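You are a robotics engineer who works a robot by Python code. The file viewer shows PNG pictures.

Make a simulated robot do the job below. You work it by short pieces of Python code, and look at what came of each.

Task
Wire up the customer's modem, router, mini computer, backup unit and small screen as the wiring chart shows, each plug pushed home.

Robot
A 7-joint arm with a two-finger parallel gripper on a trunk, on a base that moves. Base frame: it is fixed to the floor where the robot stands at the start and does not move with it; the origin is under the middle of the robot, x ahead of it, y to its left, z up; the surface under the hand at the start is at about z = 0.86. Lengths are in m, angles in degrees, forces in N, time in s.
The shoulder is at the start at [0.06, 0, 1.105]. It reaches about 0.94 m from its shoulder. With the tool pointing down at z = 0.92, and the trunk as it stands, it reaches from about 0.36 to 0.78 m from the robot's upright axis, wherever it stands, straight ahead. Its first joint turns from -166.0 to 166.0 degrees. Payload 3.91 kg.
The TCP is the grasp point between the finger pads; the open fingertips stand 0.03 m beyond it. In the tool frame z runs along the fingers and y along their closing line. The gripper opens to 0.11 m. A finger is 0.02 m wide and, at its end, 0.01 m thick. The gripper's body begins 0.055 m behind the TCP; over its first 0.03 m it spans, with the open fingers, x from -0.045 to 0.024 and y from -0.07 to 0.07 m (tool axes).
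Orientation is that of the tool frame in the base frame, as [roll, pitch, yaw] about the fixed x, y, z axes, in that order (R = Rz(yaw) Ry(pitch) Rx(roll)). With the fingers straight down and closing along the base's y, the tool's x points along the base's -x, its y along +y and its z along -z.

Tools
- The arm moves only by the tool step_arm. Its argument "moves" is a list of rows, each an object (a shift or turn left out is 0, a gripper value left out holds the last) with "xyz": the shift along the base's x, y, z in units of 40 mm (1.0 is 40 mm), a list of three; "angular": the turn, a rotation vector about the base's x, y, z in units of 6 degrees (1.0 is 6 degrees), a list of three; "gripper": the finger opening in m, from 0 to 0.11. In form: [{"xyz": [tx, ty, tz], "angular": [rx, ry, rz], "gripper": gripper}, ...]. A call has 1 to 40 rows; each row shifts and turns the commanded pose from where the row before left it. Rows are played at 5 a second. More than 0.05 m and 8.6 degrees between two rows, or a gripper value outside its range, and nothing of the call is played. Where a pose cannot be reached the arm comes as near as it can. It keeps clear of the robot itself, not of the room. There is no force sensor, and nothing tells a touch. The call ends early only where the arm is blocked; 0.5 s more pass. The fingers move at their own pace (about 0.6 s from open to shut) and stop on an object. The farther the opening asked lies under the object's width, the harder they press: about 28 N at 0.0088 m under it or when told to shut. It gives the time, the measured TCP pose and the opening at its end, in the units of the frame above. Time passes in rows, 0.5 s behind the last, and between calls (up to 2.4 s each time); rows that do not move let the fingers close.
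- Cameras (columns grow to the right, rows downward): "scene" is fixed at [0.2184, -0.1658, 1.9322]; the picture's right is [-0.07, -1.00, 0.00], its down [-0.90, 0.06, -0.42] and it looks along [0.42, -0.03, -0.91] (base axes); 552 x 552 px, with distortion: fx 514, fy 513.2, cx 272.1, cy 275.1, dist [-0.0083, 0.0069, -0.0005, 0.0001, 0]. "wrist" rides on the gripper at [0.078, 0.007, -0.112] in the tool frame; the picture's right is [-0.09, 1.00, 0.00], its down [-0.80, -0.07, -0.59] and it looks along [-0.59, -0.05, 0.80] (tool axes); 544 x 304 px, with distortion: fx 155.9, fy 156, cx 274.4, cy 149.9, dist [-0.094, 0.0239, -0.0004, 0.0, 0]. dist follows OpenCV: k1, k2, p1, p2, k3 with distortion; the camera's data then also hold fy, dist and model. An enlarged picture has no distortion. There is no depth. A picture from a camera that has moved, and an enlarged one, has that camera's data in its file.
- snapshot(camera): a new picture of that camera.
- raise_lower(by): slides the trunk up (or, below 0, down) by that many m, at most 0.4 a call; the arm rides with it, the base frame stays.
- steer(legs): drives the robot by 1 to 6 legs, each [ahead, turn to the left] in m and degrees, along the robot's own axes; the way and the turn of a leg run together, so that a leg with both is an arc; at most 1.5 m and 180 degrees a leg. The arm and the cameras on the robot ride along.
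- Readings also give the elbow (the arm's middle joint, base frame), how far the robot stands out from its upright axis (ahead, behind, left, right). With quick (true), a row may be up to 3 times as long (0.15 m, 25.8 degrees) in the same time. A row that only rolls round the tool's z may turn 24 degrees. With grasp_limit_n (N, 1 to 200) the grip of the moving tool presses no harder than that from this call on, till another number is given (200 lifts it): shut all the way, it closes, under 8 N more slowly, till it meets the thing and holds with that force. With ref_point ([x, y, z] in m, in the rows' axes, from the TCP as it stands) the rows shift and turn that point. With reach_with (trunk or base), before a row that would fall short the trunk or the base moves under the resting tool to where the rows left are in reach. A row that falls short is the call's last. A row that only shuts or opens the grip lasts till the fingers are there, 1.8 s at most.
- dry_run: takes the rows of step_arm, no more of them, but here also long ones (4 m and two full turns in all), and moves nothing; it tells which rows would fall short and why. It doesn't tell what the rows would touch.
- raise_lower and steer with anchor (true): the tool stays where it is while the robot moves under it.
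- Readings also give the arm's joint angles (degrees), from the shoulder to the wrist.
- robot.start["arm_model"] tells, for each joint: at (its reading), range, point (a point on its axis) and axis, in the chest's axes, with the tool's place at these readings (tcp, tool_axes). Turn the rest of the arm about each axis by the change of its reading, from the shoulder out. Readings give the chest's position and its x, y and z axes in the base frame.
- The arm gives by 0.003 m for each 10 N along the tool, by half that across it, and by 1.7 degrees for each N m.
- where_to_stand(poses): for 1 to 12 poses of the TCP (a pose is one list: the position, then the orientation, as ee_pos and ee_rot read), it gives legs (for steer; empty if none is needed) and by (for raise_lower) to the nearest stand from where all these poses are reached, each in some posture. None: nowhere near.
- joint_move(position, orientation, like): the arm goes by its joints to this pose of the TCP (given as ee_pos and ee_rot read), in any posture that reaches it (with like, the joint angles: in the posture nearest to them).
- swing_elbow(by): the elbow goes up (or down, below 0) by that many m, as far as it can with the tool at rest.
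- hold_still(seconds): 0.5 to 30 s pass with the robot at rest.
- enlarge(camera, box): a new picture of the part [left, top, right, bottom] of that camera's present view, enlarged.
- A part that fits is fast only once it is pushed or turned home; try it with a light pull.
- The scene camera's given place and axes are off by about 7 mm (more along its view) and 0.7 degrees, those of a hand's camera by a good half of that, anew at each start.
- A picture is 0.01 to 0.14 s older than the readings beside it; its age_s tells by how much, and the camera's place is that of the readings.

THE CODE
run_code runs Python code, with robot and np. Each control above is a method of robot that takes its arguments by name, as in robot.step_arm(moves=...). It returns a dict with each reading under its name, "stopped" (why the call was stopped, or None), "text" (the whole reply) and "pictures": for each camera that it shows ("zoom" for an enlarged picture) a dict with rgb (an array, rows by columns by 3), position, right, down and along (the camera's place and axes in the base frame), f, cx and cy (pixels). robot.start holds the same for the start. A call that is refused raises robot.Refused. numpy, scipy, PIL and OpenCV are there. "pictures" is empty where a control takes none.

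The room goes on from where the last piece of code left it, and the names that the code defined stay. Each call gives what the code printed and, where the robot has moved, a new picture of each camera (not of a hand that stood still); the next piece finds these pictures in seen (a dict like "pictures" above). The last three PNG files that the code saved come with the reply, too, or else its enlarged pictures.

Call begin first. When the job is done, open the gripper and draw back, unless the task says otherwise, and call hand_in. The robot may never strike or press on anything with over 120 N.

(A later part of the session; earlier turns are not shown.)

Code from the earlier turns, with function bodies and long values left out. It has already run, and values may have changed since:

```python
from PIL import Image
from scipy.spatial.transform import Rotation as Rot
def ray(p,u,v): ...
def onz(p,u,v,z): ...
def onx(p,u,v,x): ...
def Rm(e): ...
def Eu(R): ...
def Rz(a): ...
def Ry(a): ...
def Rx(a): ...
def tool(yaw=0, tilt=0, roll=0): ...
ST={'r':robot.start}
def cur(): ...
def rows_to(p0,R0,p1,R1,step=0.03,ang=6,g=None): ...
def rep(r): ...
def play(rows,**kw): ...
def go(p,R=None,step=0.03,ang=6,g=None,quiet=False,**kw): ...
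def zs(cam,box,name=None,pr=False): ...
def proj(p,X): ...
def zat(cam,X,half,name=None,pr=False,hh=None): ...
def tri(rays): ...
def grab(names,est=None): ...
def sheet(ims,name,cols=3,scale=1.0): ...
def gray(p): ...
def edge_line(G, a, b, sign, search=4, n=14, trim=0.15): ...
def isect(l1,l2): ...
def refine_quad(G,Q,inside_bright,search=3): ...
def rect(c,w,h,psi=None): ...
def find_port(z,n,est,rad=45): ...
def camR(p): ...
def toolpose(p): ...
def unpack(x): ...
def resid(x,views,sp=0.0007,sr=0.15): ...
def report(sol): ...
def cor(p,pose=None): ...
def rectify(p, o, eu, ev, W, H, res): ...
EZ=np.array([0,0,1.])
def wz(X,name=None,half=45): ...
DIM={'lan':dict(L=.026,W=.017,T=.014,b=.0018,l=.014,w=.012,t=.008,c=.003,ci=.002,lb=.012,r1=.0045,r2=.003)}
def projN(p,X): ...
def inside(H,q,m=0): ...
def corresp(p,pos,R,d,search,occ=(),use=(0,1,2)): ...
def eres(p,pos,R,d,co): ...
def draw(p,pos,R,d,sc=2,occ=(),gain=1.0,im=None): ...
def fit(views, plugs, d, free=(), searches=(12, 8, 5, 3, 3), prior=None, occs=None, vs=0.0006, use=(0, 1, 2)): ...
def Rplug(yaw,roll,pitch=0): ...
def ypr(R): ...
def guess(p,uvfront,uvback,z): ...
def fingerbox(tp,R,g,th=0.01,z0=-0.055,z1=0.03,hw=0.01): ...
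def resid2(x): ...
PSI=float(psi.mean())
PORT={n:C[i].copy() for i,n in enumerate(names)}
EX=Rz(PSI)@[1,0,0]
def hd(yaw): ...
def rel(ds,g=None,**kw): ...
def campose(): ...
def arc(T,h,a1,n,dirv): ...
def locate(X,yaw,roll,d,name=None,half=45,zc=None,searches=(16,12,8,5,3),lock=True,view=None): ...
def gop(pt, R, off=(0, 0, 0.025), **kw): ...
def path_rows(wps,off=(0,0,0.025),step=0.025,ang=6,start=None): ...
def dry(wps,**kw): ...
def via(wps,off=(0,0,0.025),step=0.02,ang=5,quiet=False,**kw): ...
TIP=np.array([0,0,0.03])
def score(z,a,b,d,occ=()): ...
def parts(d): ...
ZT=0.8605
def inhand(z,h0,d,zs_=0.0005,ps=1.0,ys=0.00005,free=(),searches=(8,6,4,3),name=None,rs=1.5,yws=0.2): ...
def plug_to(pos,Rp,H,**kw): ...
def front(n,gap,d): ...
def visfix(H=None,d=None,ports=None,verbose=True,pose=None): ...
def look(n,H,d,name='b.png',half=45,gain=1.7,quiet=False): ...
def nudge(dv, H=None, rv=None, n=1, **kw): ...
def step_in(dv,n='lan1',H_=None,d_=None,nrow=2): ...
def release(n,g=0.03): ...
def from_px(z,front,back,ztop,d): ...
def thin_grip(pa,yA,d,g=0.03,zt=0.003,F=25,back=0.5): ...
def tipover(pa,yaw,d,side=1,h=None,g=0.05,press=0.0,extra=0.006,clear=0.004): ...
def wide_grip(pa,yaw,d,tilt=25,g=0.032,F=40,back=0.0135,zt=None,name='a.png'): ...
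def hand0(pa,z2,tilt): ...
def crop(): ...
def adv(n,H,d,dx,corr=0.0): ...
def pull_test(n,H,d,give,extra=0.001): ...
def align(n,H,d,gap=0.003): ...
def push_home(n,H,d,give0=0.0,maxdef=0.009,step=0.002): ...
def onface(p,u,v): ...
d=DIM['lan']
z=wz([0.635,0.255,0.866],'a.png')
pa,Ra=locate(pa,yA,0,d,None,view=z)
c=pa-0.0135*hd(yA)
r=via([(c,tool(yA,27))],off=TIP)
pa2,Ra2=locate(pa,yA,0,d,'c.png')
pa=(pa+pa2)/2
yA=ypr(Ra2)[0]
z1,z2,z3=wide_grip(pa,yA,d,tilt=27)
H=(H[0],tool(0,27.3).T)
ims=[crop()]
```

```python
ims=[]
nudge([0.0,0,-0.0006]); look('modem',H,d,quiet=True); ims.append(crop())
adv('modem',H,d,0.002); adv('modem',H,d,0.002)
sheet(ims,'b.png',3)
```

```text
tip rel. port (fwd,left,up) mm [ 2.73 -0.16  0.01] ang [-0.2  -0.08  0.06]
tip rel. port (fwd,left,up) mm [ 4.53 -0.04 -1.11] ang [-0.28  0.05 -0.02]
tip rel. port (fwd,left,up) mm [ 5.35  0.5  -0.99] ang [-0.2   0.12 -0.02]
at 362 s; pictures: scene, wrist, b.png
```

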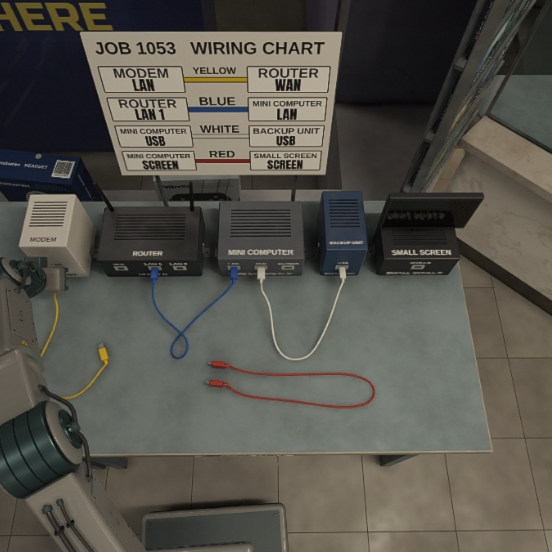

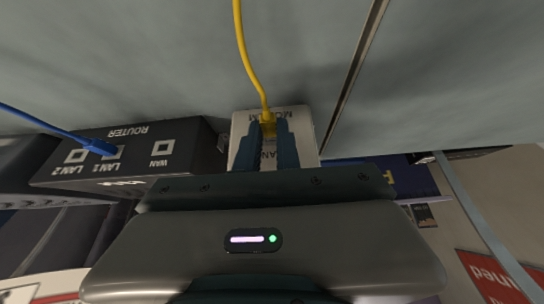

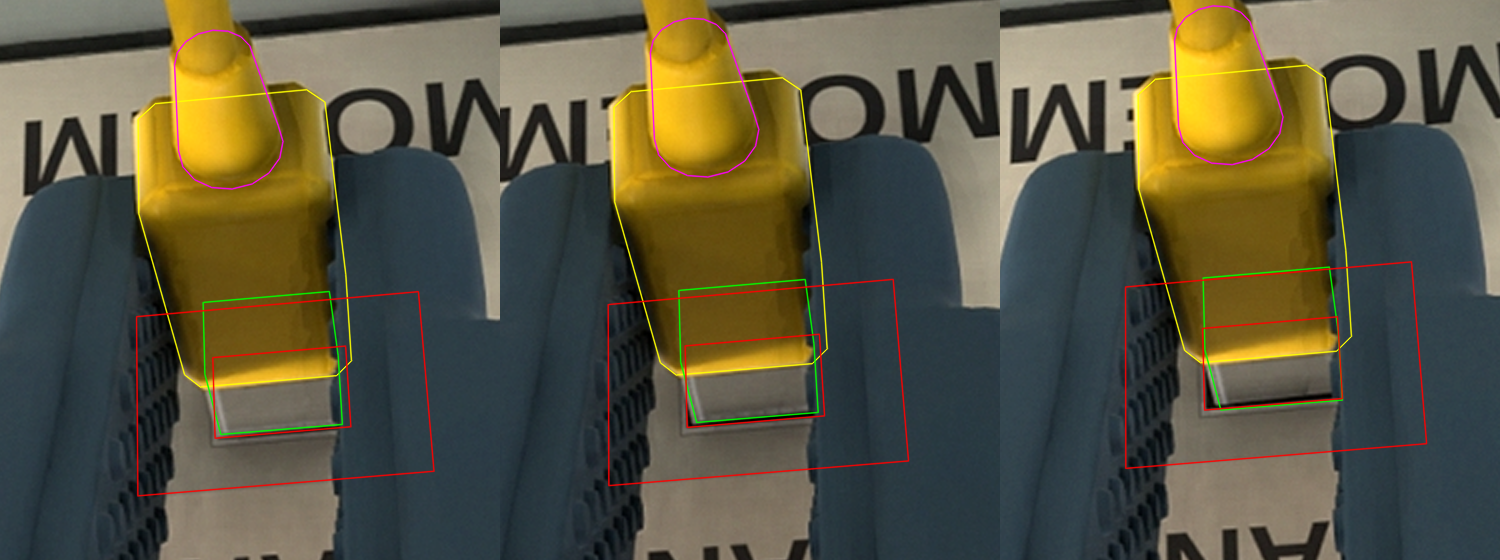

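```python
H=(H[0]+H[1]@np.array([-0.0016,0,0.0009]),H[1]); look('modem',H,d,quiet=True)
ims=[]; gv=push_home('modem',H,d,0.001); keep=[ims[-1]]
if look.e[0]>d['l']-0.0015: pull_test('modem',H,d,gv,0.0015); keep+=ims[-2:]
sheet(keep,'b.png',3)
```

```text
tip rel. port (fwd,left,up) mm [ 3.75  0.51 -0.09] ang [-0.2   0.12 -0.03]
tip rel. port (fwd,left,up) mm [ 5.79  0.31 -0.14] ang [-0.14  0.03  0.06]
tip rel. port (fwd,left,up) mm [ 7.45  0.27 -0.12] ang [-0.27  0.16 -0.01]
tip rel. port (fwd,left,up) mm [8.11 0.38 0.  ] ang [-0.2   0.42  0.06]
tip rel. port (fwd,left,up) mm [8.4  0.38 0.01] ang [-0.17  0.5   0.07]
tip rel. port (fwd,left,up) mm [ 9.44  0.08 -0.22] ang [-0.22  0.63  0.04]
tip rel. port (fwd,left,up) mm [12.8   0.55  0.21] ang [-0.18  0.41  0.12]
tip rel. port (fwd,left,up) mm [13.81  0.26 -0.08] ang [-0.22  0.55  0.04]
tip rel. port (fwd,left,up) mm [14.12  0.04 -0.31] ang [-0.19  0.82 -0.11]
tip rel. port (fwd,left,up) mm [13.69  0.33 -0.02] ang [-0.1   1.02 -0.06]
seated, give 8.5
tip rel. port (fwd,left,up) mm [13.47  0.38  0.14] ang [0.02 0.41 0.14]
tip rel. port (fwd,left,up) mm [13.63  0.42  0.19] ang [-0.02  0.01  0.25]
tip rel. port (fwd,left,up) mm [13.59  0.34  0.19] ang [-0.01 -0.09  0.23]
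at 369 s; pictures: scene, wrist, b.png
```

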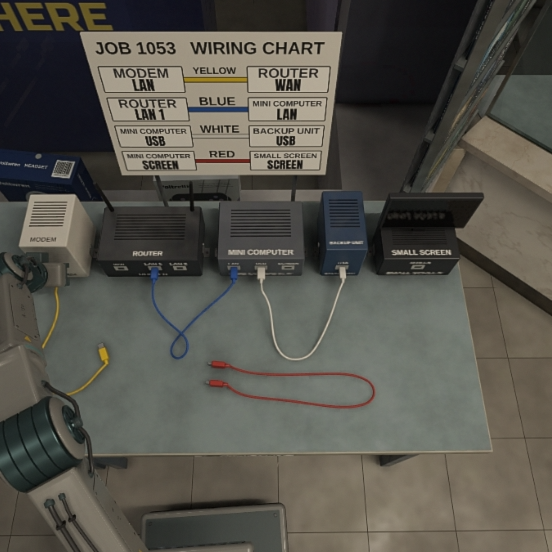

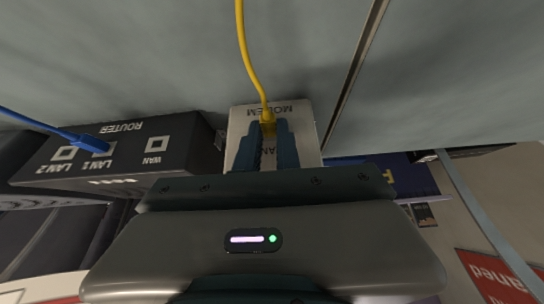

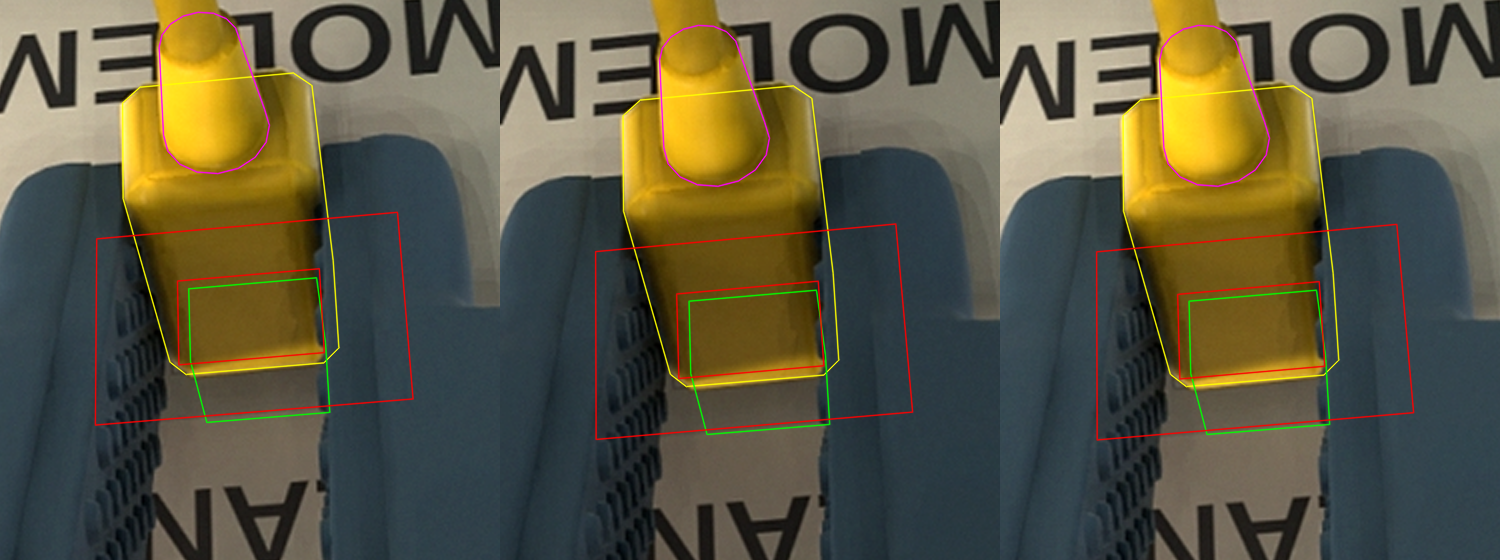

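```python
r=release('modem',0.032)
z=wz(PORT['modem']-EX*0.012,'a.png')
r=via([([0.63,0.21,0.95],tool(5,20)),([0.552,0.172,0.90],tool(15,15))],off=TIP)
z=wz([0.552,0.172,0.866],'b.png',55)
```

```text
t 373.5 pos [0.5455, 0.1696, 0.9271] rot [179.9, 15.2, -165.4] w 0.0321 q [-12.6, 21.4, 8.8, 110.2, -8.5, 33.8, 12.2] stop None
   err mm [ 1.1 -0.4 -1.9] deg [ 0.14 -0.17 -0.37]
at 374 s; pictures: scene, wrist, a.png, b.png
```

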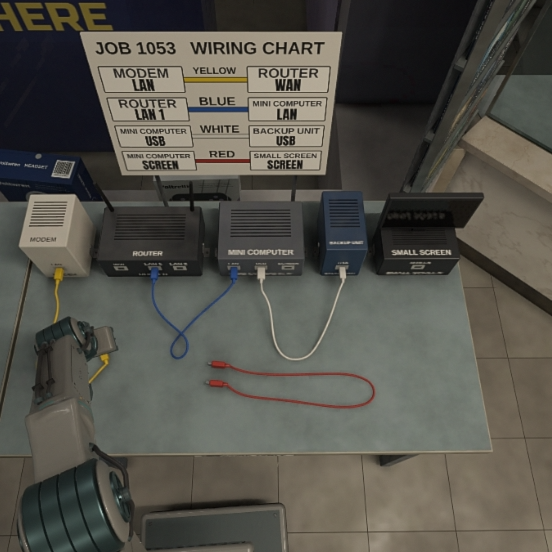

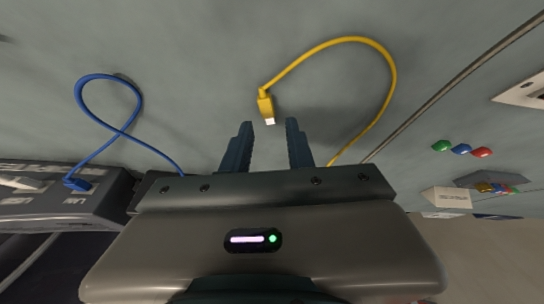

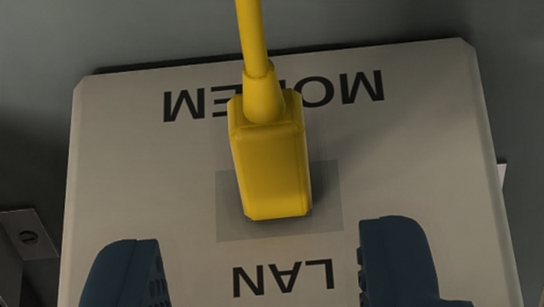

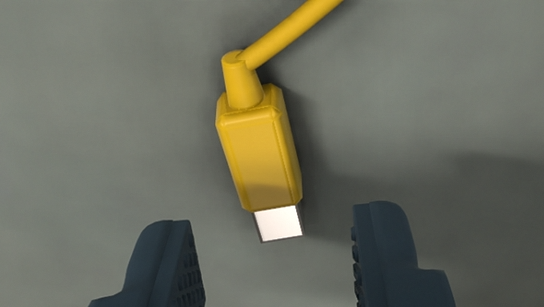

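```python
pa,yA=from_px(z,(273,208),(248,114),ZT+.012,d); pa[2]=ZT+.006
pa,Ra=locate(pa,yA,0,d,'c.png',view=z); yA=ypr(Ra)[0]
z1,z2,z3=wide_grip(pa,yA,d,tilt=24)
H=inhand(z3,hand0(pa,z2,24),d,name='b.png',rs=0.3,ps=0.4,searches=(12,8,5,3))
Image.open('b.png').save('c.png')
if ST['r']['gripper_width']>0.0132 and ST['r']['gripper_width']<0.0145:
    H=(H[0],tool(0,24).T)
    align('wan',H,d); ims=[crop()]
    adv('wan',H,d,0.003,0.3); adv('wan',H,d,0.003,0.3)
    sheet(ims,'b.png',3)
```

```text
px guess [0.5616 0.173  0.8725] 19.3 26.5
plug [0.5626 0.1732 0.8662] [20.   0.7 -0.3] score 84
at [0.5 1.4 0.4]
grip 0.0138
in hand [-13.5   0.   37.2] d(plug frame) [ 2.58  0.01 -0.36] rot [-0.1 -0.1  0.4] score 30 {}
visfix [-0.16  0.16  0.65 -0.02 -0.02 -0.01] n 123 rms 0.47 ['wan', 'lan1', 'modem', 'lan2', 'mlan']
tip rel. port (fwd,left,up) mm [-13.65  -0.51  -0.22] ang [0.25 0.45 0.13]
tip rel. port (fwd,left,up) mm [-6.34  0.05 -0.03] ang [-0.26 -0.18 -0.35]
tip rel. port (fwd,left,up) mm [-4.2   0.13 -0.53] ang [-0.24 -0.05 -0.35]
tip rel. port (fwd,left,up) mm [-3.17  0.22  0.54] ang [-0.21 -0.08 -0.34]
tip rel. port (fwd,left,up) mm [-3.17  0.21  0.38] ang [-0.22 -0.08 -0.34]
tip rel. port (fwd,left,up) mm [ 0.89  0.63 -0.9 ] ang [-0.26 -0.14 -0.34]
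tip rel. port (fwd,left,up) mm [ 2.89 -0.1   0.  ] ang [-0.23 -0.14 -0.35]
at 386 s; pictures: scene, wrist, a.png, c.png, b.png
```

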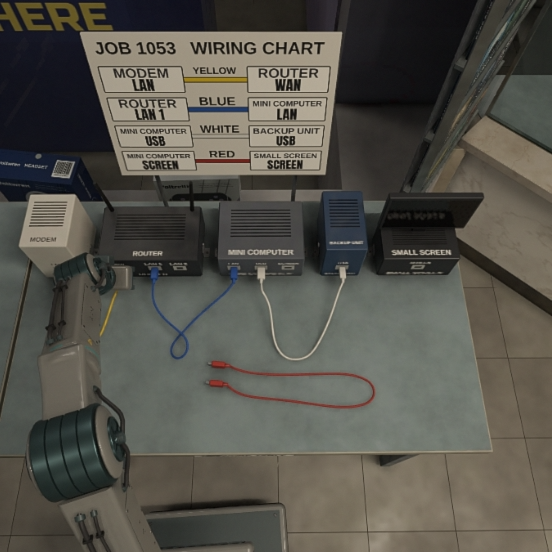

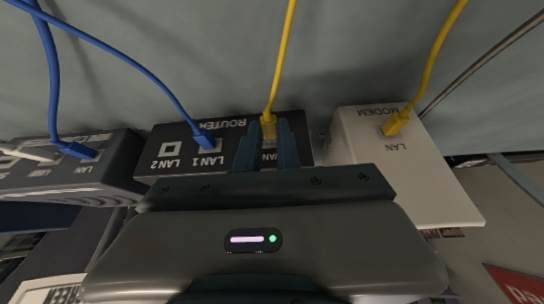

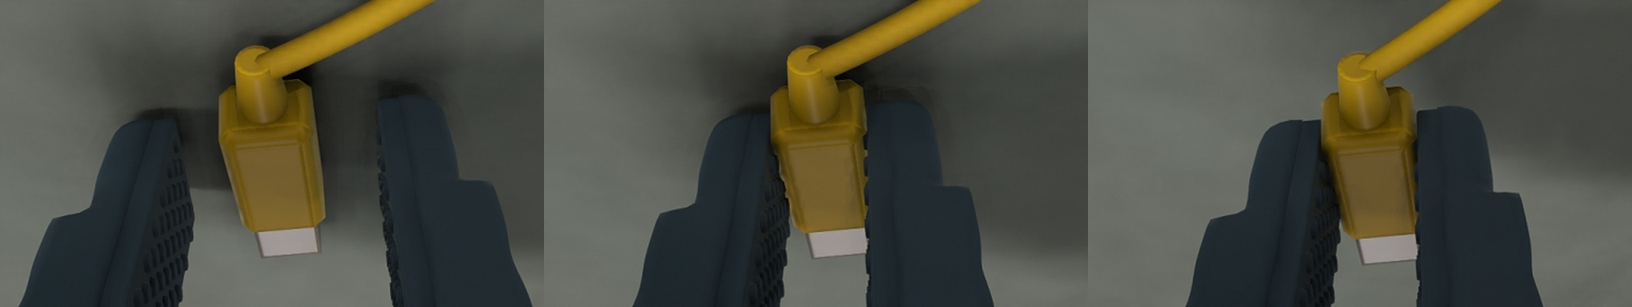

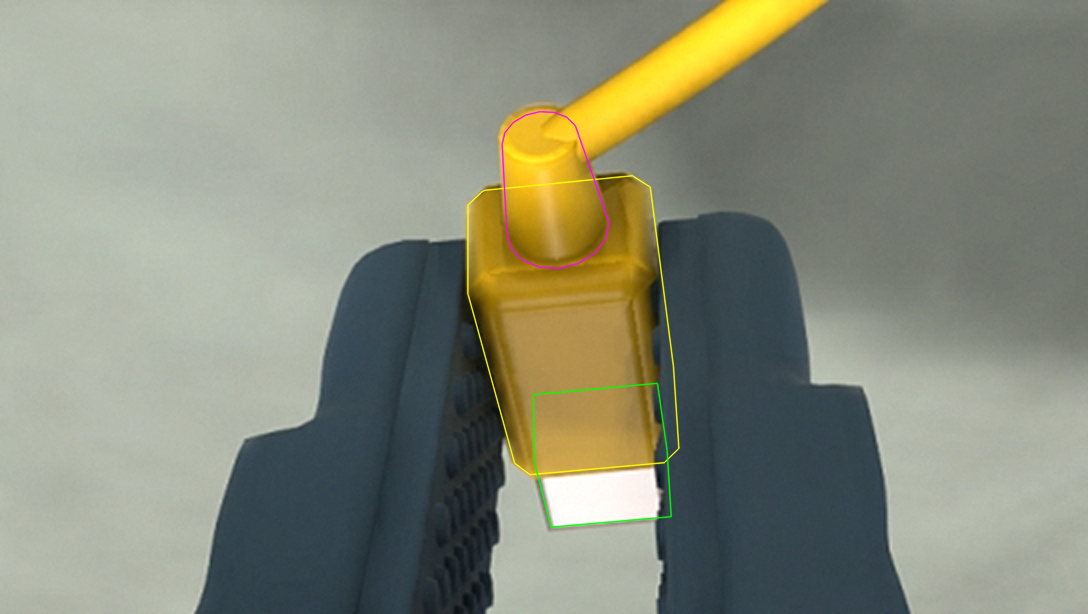

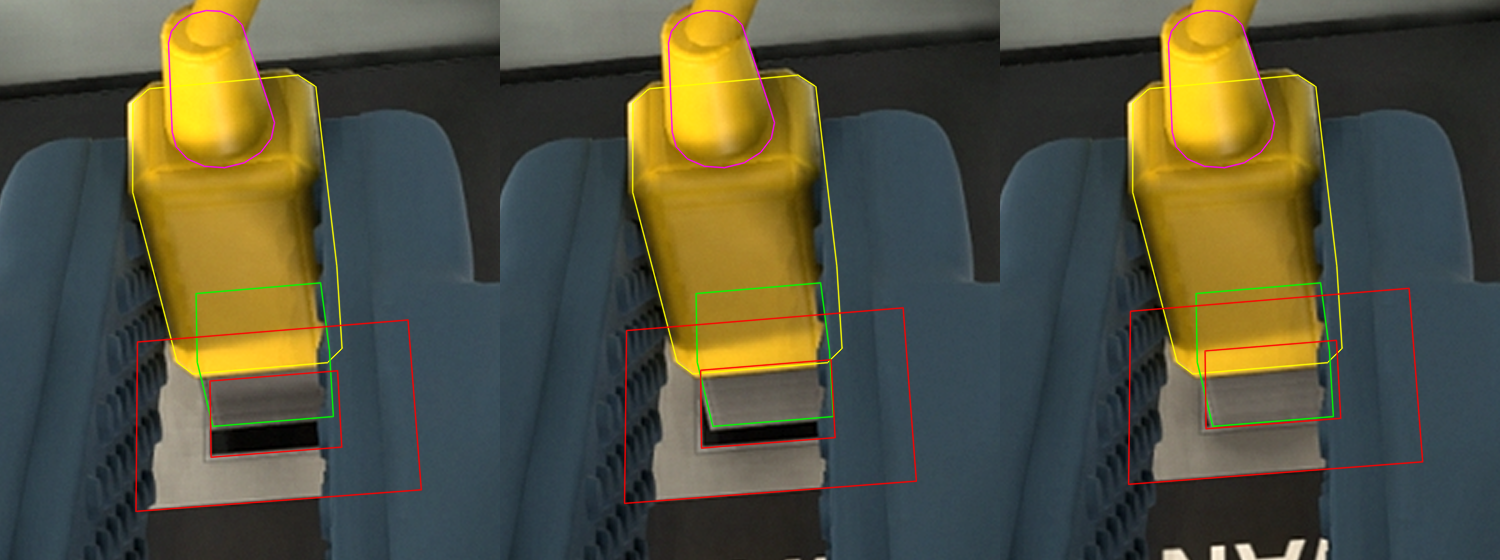

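```python
H=(H[0]+H[1]@np.array([-0.0012,0,0.0007]),H[1]); look('wan',H,d,quiet=True); ims=[]
adv('wan',H,d,0.002,0.6); adv('wan',H,d,0.002)
sheet(ims,'b.png',3)
```

```text
tip rel. port (fwd,left,up) mm [ 1.69 -0.09  0.69] ang [-0.23 -0.14 -0.35]
tip rel. port (fwd,left,up) mm [ 3.37  0.24 -0.1 ] ang [-0.24 -0.07 -0.35]
tip rel. port (fwd,left,up) mm [ 4.42  0.26 -0.11] ang [-0.27  0.04 -0.38]
at 387 s; pictures: scene, wrist, b.png
```

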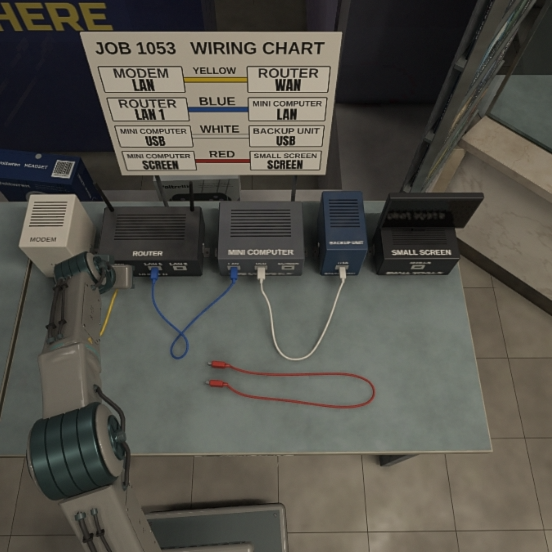

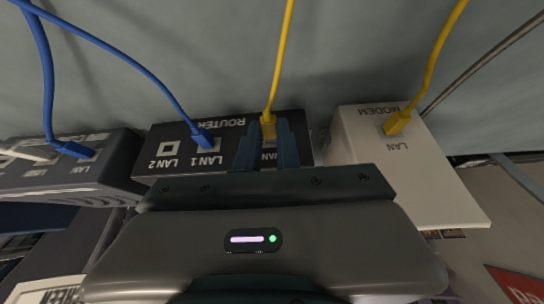

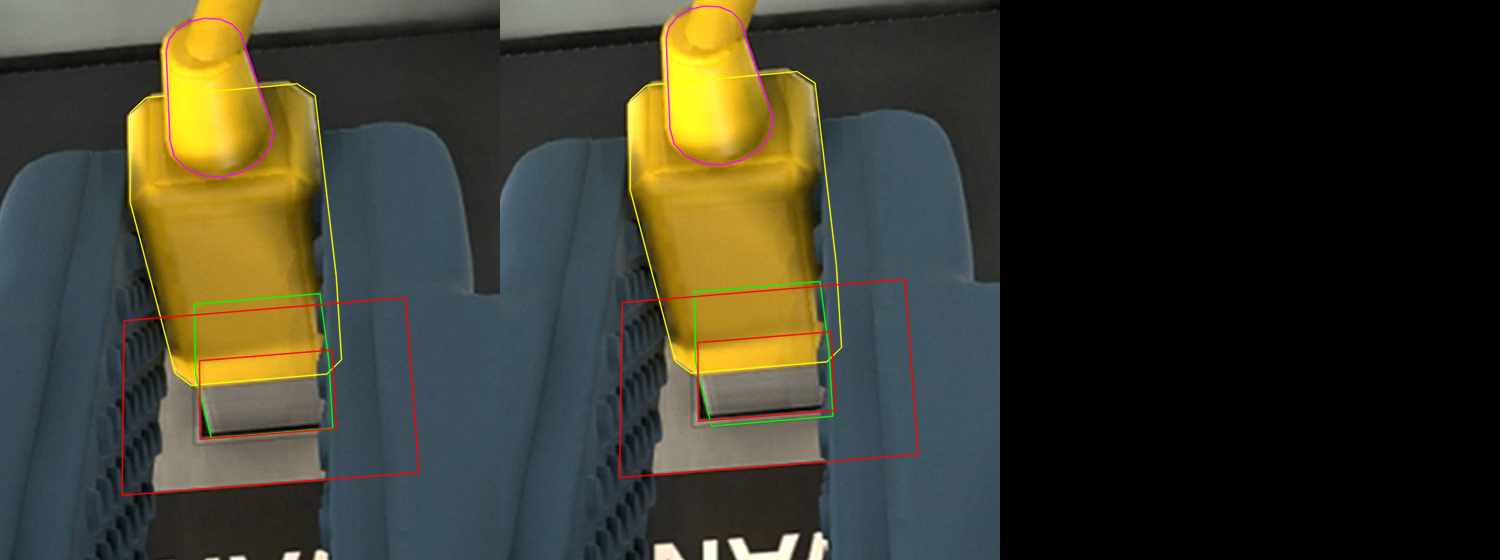

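```python
ims=[]; gv=push_home('wan',H,d,0.001); keep=[ims[-1]]
if look.e[0]>d['l']-0.0015: pull_test('wan',H,d,gv,0.0015); keep+=ims[-2:]
sheet(keep,'b.png',3)
```

```text
tip rel. port (fwd,left,up) mm [ 6.62  0.26 -0.11] ang [-0.27  0.09 -0.36]
tip rel. port (fwd,left,up) mm [ 7.72  0.28 -0.09] ang [-0.29  0.21 -0.4 ]
tip rel. port (fwd,left,up) mm [ 8.54  0.24 -0.11] ang [-0.21  0.53 -0.34]
tip rel. port (fwd,left,up) mm [ 9.41  0.27 -0.18] ang [-0.33  0.66 -0.42]
tip rel. port (fwd,left,up) mm [11.69  0.25 -0.18] ang [-0.26  0.51 -0.32]
tip rel. port (fwd,left,up) mm [13.13  0.17 -0.17] ang [-0.23  0.48 -0.29]
tip rel. port (fwd,left,up) mm [13.78  0.16 -0.24] ang [-0.21  0.62 -0.34]
tip rel. port (fwd,left,up) mm [13.82  0.17 -0.28] ang [-0.21  0.86 -0.36]
seated, give 7.0
tip rel. port (fwd,left,up) mm [13.89  0.21 -0.15] ang [-0.2   0.38 -0.28]
tip rel. port (fwd,left,up) mm [13.83  0.15 -0.11] ang [-0.16 -0.21 -0.22]
tip rel. port (fwd,left,up) mm [13.83  0.16 -0.16] ang [-0.15 -0.11 -0.26]
at 394 s; pictures: scene, wrist, b.png
```

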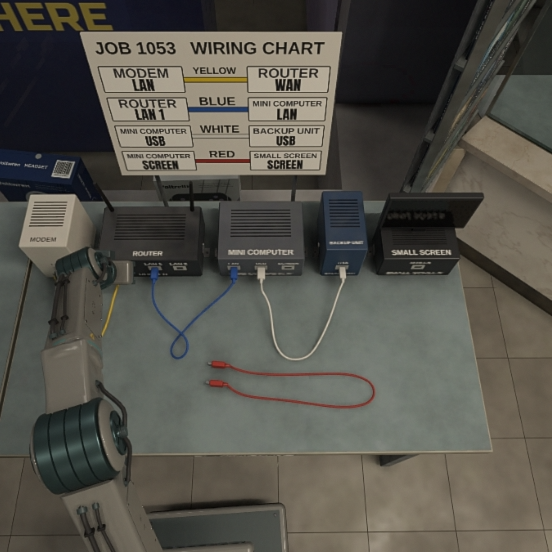

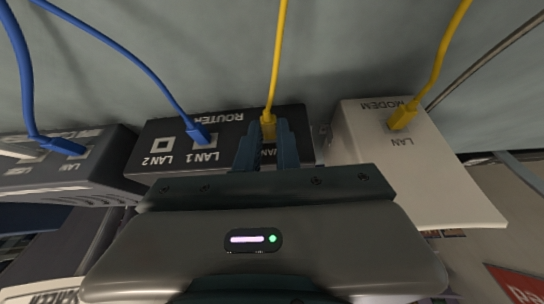

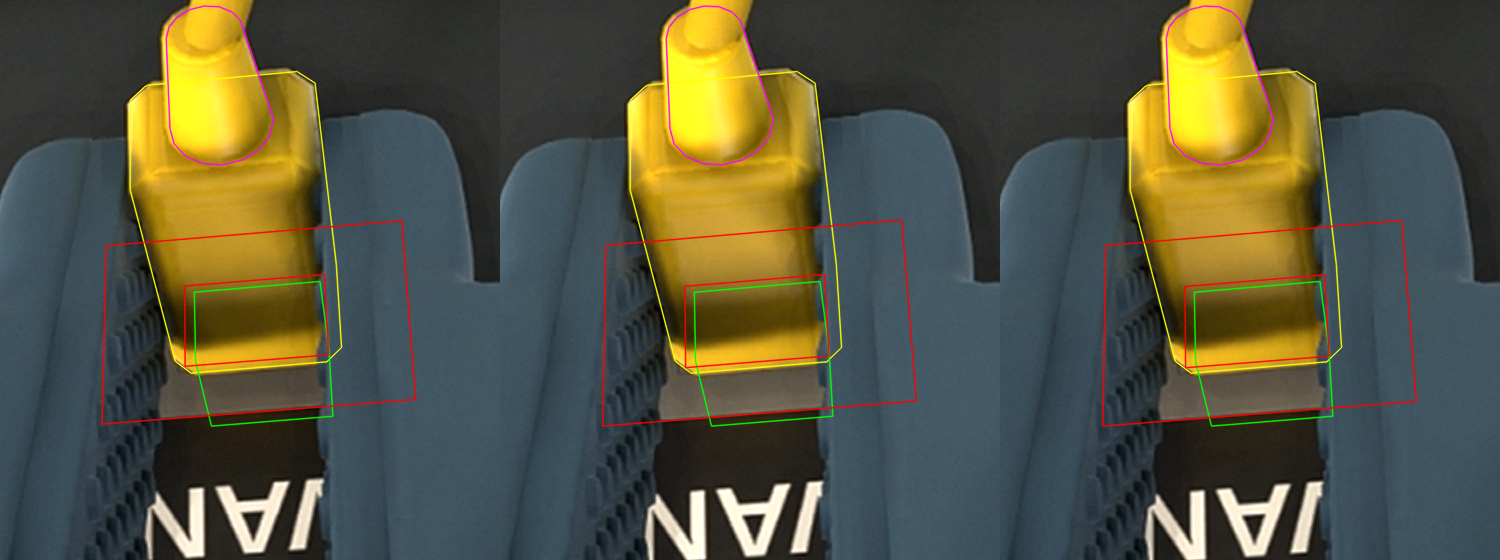

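```python
r=release('wan',0.032)
z=wz(PORT['wan']-EX*0.012,'a.png')
r=via([([0.62,0.08,0.97],tool(0,15)),([0.49,-0.07,0.905],tool(0,12))],off=TIP,step=0.025)
r=play([{'gripper':0.09}])
Rv=[wz([0.472,-0.07,0.87]),wz([0.513,-0.072,0.87])]
r=via([([0.49,-0.065,0.905],tool(88,0))],off=TIP,ang=7)
Rv.append(wz([0.492,-0.07,0.87]))
sheet([v['rgb'] for v in Rv],'b.png',2,1.5)
```

```text
t 398.5 pos [0.4836, -0.0712, 0.9343] rot [-179.9, 11.8, -179.6] w 0.0318 q [10.4, 11.0, -0.1, 123.0, 3.7, 34.3, -13.6] stop None
   err mm [-0.3 -1.2 -0.1] deg [-0.1   0.2   0.38]
t 402.3 pos [0.4896, -0.0659, 0.9346] rot [-180.0, 0.0, -92.0] w 0.0904 q [20.6, 17.0, 13.9, 114.1, -5.2, 49.4, -91.9] stop None
   err mm [-0.4 -0.9 -0.4] deg [-0. -0.  0.]
at 402 s; pictures: scene, wrist, a.png, b.png
```

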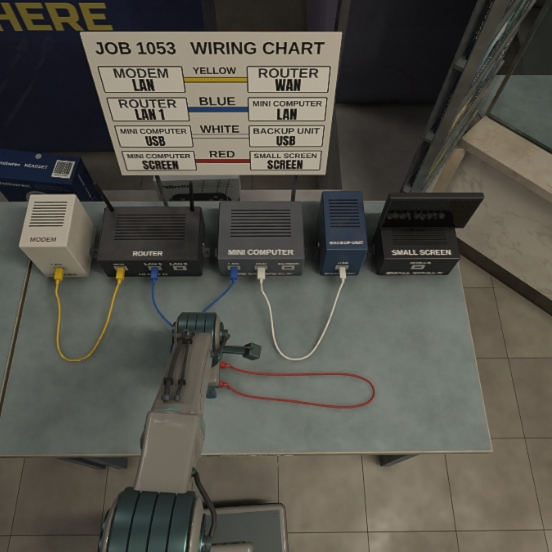

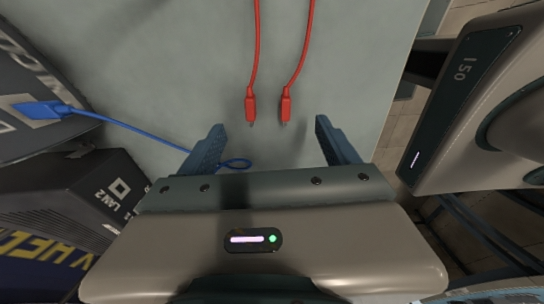

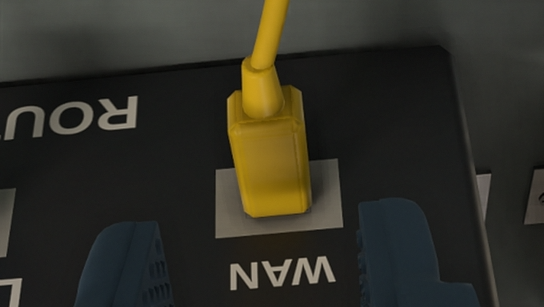

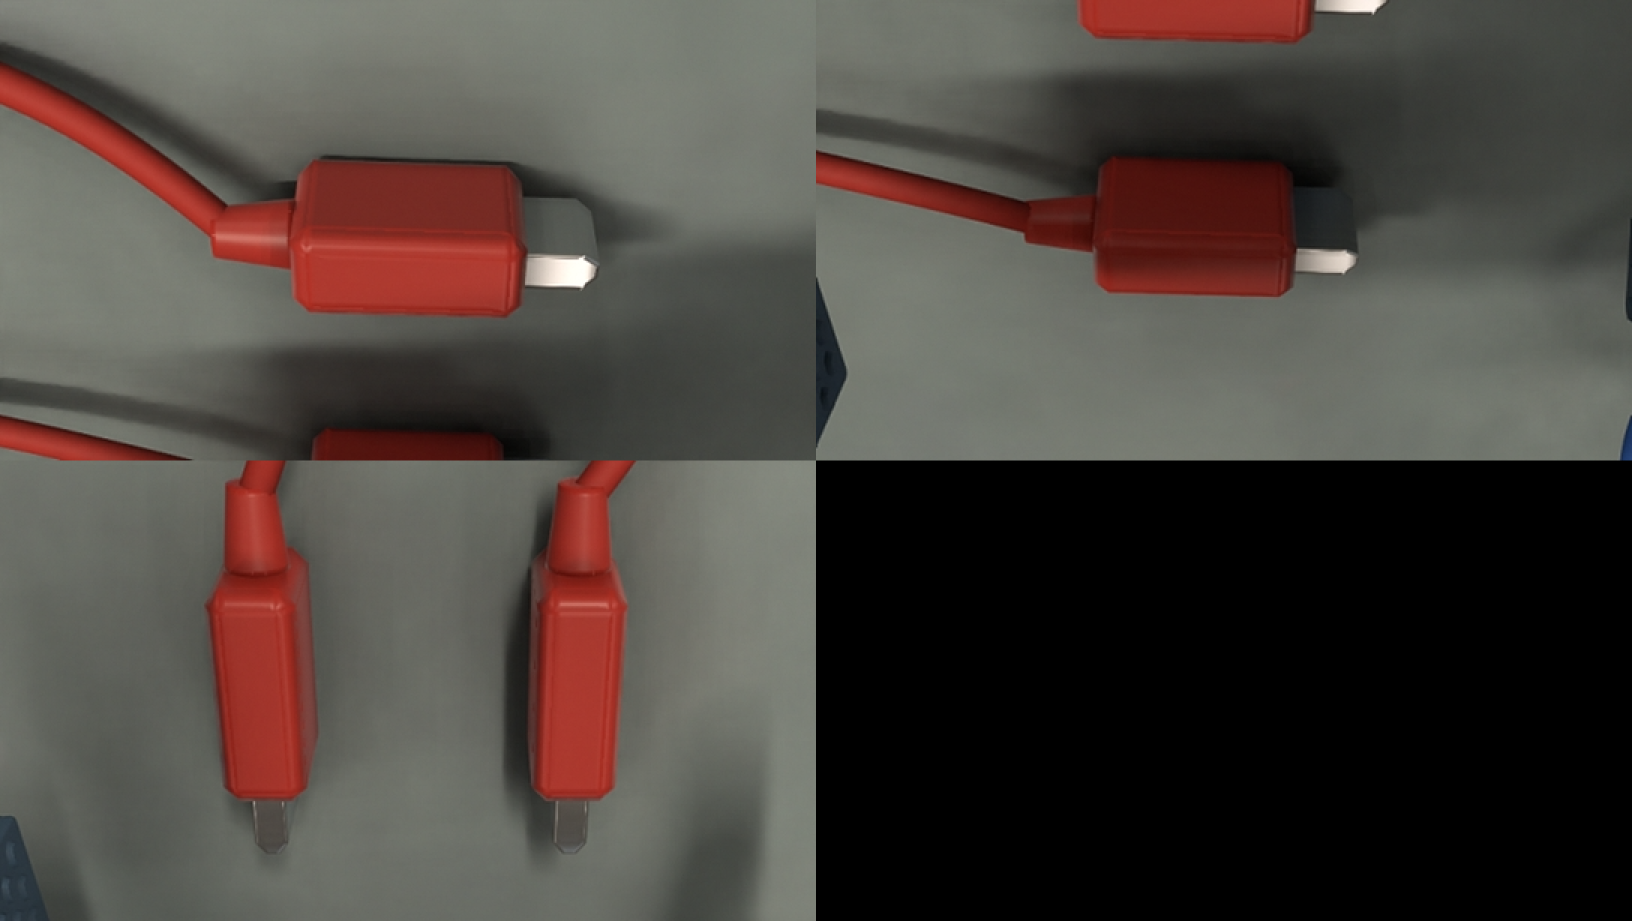

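```python
DIM['hdmi']=dict(L=.0273,W=.019,T=.0105,b=.0014,l=.0097,w=.014,t=.0046,c=.002,ci=.0015,cy=.0008,lb=.01,r1=.0041,r2=.0029)
d=DIM['hdmi']; ims=[]; RPl=[]
for vi,f1,b1_,f2 in ((0,(573,338),(583,148),(522,280)),(1,(265,338),(250,148),(1293-816,268))):
    X,er=tri([ray(Rv[2],f1[0]/1.5,f1[1]/1.5),ray(Rv[vi],f2[0]/1.5,f2[1]/1.5)]); print(X,er)
    pa,yw=from_px(Rv[2],np.array(f1)/1.5,np.array(b1_)/1.5,ZT+d['W'],d); pa[2]=ZT+d['W']/2
    def pr(pl,dd): 
        a,b=pl[0]; rv=Rot.from_matrix(b@Rplug(yw,90).T).as_rotvec(degrees=True); return np.array([rv[0]/0.4,rv[1]/0.4,(a[2]-ZT-dd['W']/2)/0.0002])
    pl,dd=fit([Rv[vi],Rv[2]],[(pa,Rplug(yw,90))],d,free=['L','W','T','l','w','t'],searches=(14,10,7,4,3,3),prior=pr,vs=0.001)
    print({q:round(float(v)*1000,2) for q,v in dd.items()},(fit.sh*1000).round(1).ravel(),pl[0][0],ypr(pl[0][1])); RPl.append(pl[0])
    ims+=[draw(v,pl[0][0]+fit.sh[j],pl[0][1],dd,sc=1.5,gain=1.2) for j,v in enumerate([Rv[vi],Rv[2]])]
sheet(ims,'a.png',2)
for t in (22,28,33):
    Rt=tool(PSI,t); p=PORT['scr']+EX*0.008-Rt@np.array([-0.0137,0,0.036])
    print(t,robot.where_to_stand(poses=[list(p)+list(Eu(Rt))])['text'])
    dry([([0.58,-0.3,0.98],tool(0,t)),(PORT['scr']-EX*0.05,Rt),(PORT['scr']+EX*0.008,Rt)],off=[-0.0137,0,0.036])
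```

```text
[ 0.4723 -0.0572  0.8808] [np.float64(0.11961892090062924), np.float64(0.11961892090063059)]
px guess [ 0.4722 -0.0566  0.8795] 82.2 25.3
{'L': 26.65, 'W': 20.91, 'T': 10.53, 'b': 1.4, 'l': 9.6, 'w': 15.05, 't': 3.65, 'c': 2.0, 'ci': 1.5, 'cy': 0.8, 'lb': 10.0, 'r1': 4.1, 'r2': 2.9} [-0.3 -0.   0.7  0.3  0.   0.5] [ 0.4722 -0.0572  0.871 ] [82.2552  0.1733 90.244 ]
[ 0.5123 -0.0623  0.8801] [np.float64(0.0015182565802159104), np.float64(0.0015182565800854857)]
px guess [ 0.5125 -0.062   0.8795] 81.4 25.3
{'L': 26.91, 'W': 20.1, 'T': 10.31, 'b': 1.4, 'l': 9.42, 'w': 14.04, 't': 3.95, 'c': 2.0, 'ci': 1.5, 'cy': 0.8, 'lb': 10.0, 'r1': 4.1, 'r2': 2.9} [ 0.1 -0.2  0.8 -0.1  0.2  0.4] [ 0.5122 -0.0623  0.8706] [82.0034 -0.2026 90.5716]
22 legs: [[0.0, -71.6], [0.2372, 0.0], [0.0, 71.6]]
by: 0.0
would fall short: row 10 (row 10: the arm is stretched; short by 0.041 m and 0.0 degrees; no clear posture reaches the last pose from here; it does with the base 0.1 m ahead and 0.0 to the left and the trunk moved by 0.15; it does with the tool turned by [-21.0, -20.0, -8.0] degrees about the base axes; with reach_with the robot looks for a place from which the rows are in reach)
28 legs: [[0.0, -63.4], [0.1677, 0.0], [0.0, 63.4]]
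by: 0.0
would fall short: row 10 (row 10: the arm is stretched; short by 0.015 m and 0.0 degrees; the last pose is in reach with the trunk moved by 0.1 m; with reach_with the robot looks for a place from which the rows are in reach)
33 legs: [[0.0, -63.4], [0.1677, 0.0], [0.0, 63.4]]
by: 0.0
every row is in reach
at 402 s; pictures: scene, wrist, a.png
```

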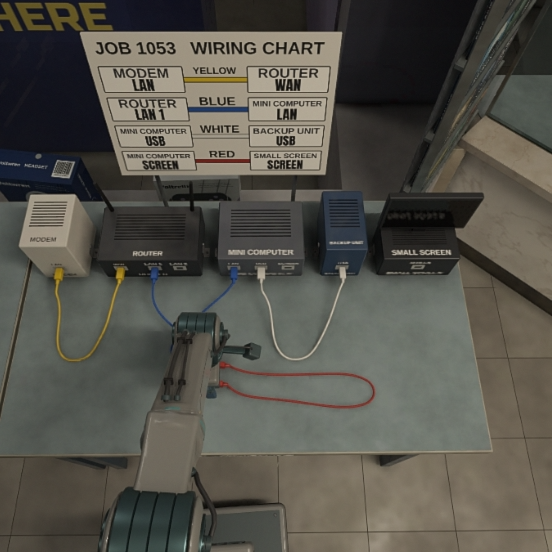

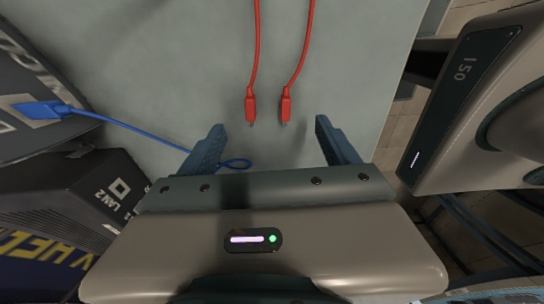

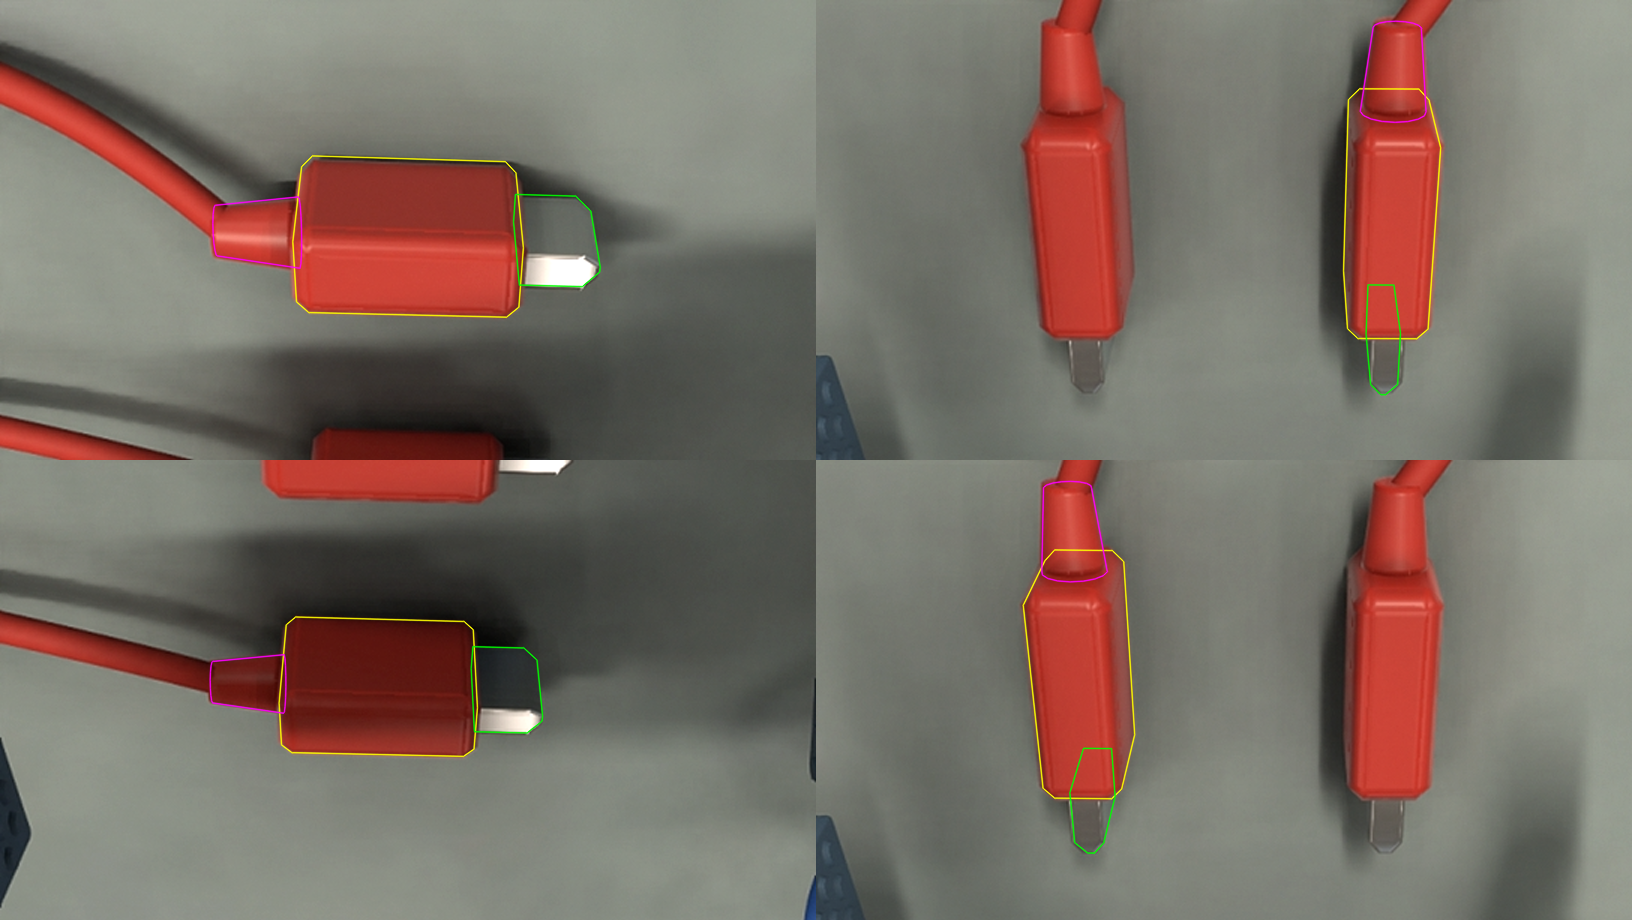

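```python
d.update(L=.0272,W=.020,T=.0105,l=.0096,w=.014,t=.0045)
r=play([{'gripper':0.05}])
z=tipover(RPl[1][0],82.0,d,side=-1,h=0.016)
```

```text
start err [-0.8 -1.3  1. ]
at 409 s; pictures: scene, wrist, b.png
```

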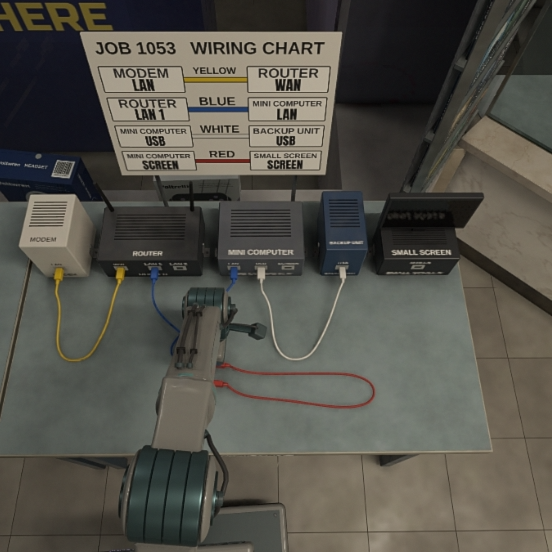

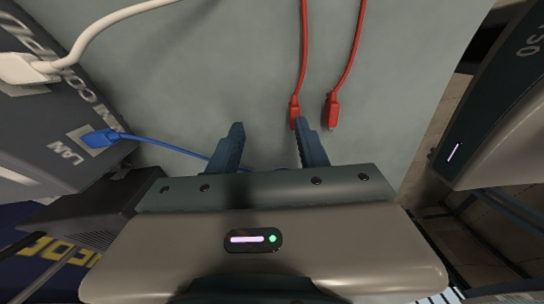

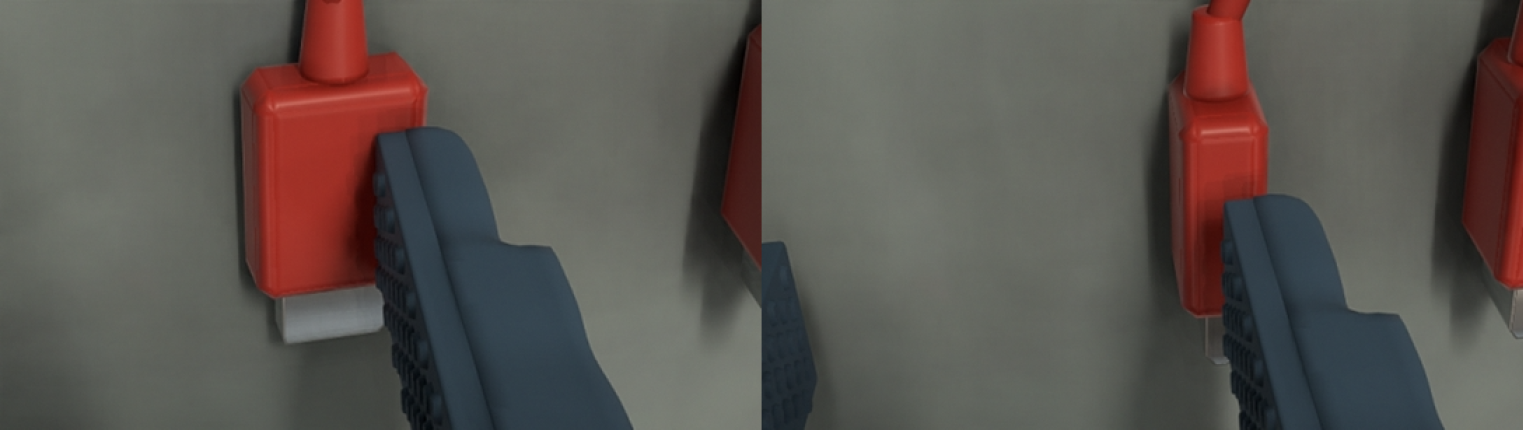

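```python
r=via([(np.array([0.5103,-0.0757,0.905]),tool(82,0))],off=TIP,quiet=True)
pa,Ra=locate(RPl[1][0],82,90,d,'c.png'); yA=ypr(Ra)[0]
thin_grip(pa,yA,d,g=0.026,zt=0.004)
r=via([([0.51,-0.08,0.95],tool(yA,0)),([0.50,-0.16,1.10],tool(65,0))],off=TIP,step=0.015)
r=robot.raise_lower(by=0.12); ST['r']=r; rep(r)
r=via([([0.50,-0.24,1.30],tool(40,0))],off=TIP,step=0.012)
r=robot.hold_still(seconds=8); ST['r']=r
za=wz(cur()[0]-[0,0,0.03],'a.png',150)
```

```text
plug [ 0.5141 -0.0648  0.8704] [79.8  0.2 88.6] score 83
t 412.4 pos [0.511, -0.0792, 0.8963] rot [179.8, 0.1, -100.3] w 0.0267 q [19.3, 23.4, 11.5, 111.9, -6.3, 45.4, -84.0] stop None
   err mm [-0.7 -1.   1.8] deg [ 0.13  0.18 -0.06]
grip 0.0101
t 417.5 pos [0.501, -0.16, 1.1298] rot [179.7, -0.1, -115.1] w 0.01 q [26.0, 12.4, 7.4, 86.3, -1.7, 81.7, -83.5] stop None
   err mm [ 0.8  0.  -0.2] deg [ 0.04  0.31 -0.1 ]
t 419.5 pos [0.5001, -0.1593, 1.2489] rot [179.7, -0.1, -115.0] w 0.01 q [27.0, 12.3, 8.6, 86.3, -2.0, 81.9, -83.2] stop None
t 422.0 pos [0.4993, -0.2426, 1.3296] rot [-179.8, -0.1, -139.8] w 0.01 q [30.5, 18.8, 2.6, 63.9, -0.9, 97.1, -68.5] stop None
   err mm [-0.7 -2.7 -0.4] deg [-0.22 -0.05  0.2 ]
at 430 s; pictures: scene, wrist, c.png, a.png
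```

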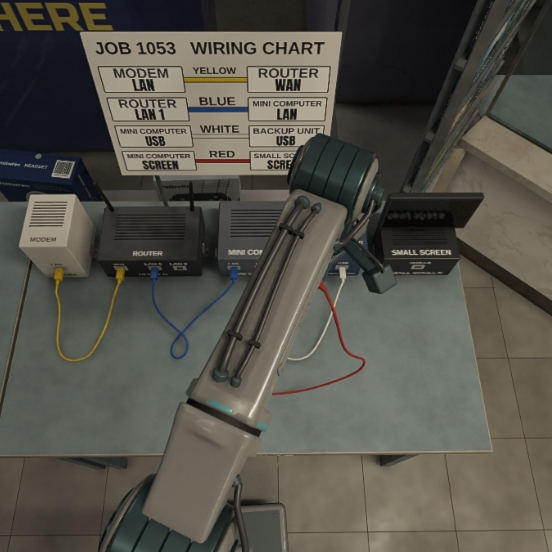

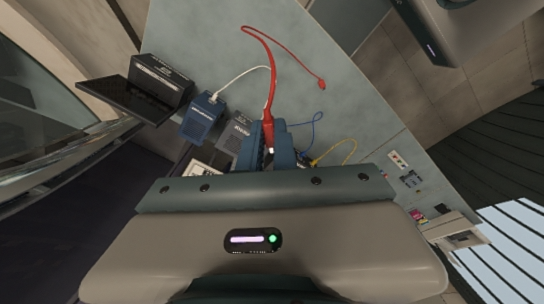

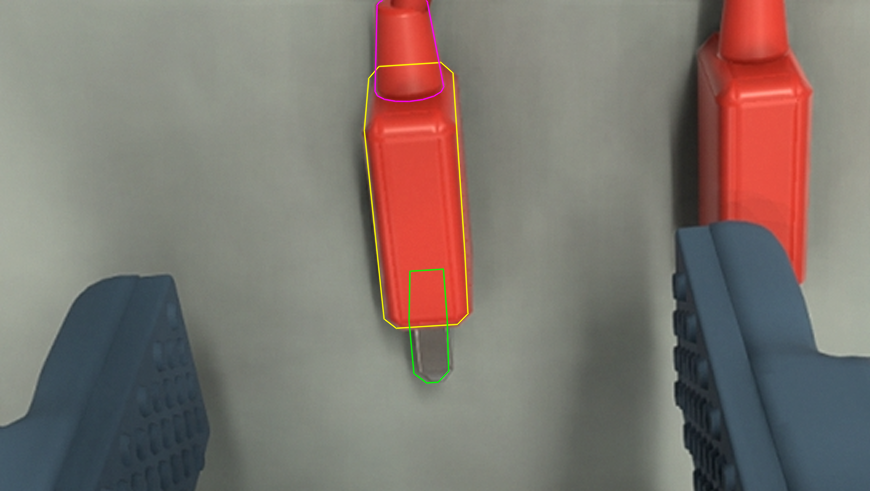

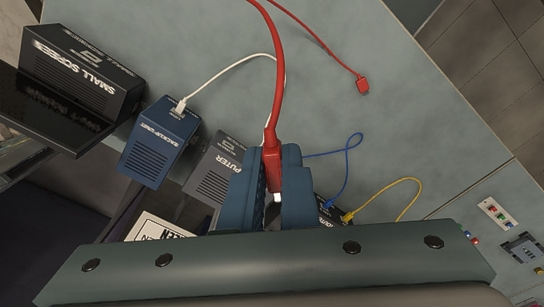

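```python
wps=[([0.51,-0.38,1.15],tool(15,0)),([0.55,-0.45,0.98],tool(-3,0)),([0.565,-0.46,0.90],tool(-3,0)),([0.565,-0.46,ZT+0.0045],tool(-3,0))]
dry(wps,off=TIP)
r=via(wps[:3],off=TIP,step=0.015)
r=via(wps[3:],off=TIP,step=0.008)
r=play([{'gripper':0.07}]); r=rel([EZ*0.01]*3)
z=wz([0.565,-0.46,0.866],'a.png',55)
```

```text
every row is in reach
t 437.1 pos [0.5672, -0.459, 0.9307] rot [-179.9, 0.0, 177.2] w 0.01 q [39.4, 61.6, -6.4, 54.2, 6.1, 64.3, -42.3] stop None
   err mm [2.2 0.9 0.7] deg [-0.1   0.01  0.2 ]
t 438.5 pos [0.5633, -0.4611, 0.8949] rot [-180.0, 0.0, 177.2] w 0.01 q [39.6, 64.3, -6.1, 54.9, 6.2, 61.1, -42.5] stop None
   err mm [-1.7 -1.1 -0.1] deg [-0.   0.   0.2]
at 440 s; pictures: scene, wrist, a.png
```

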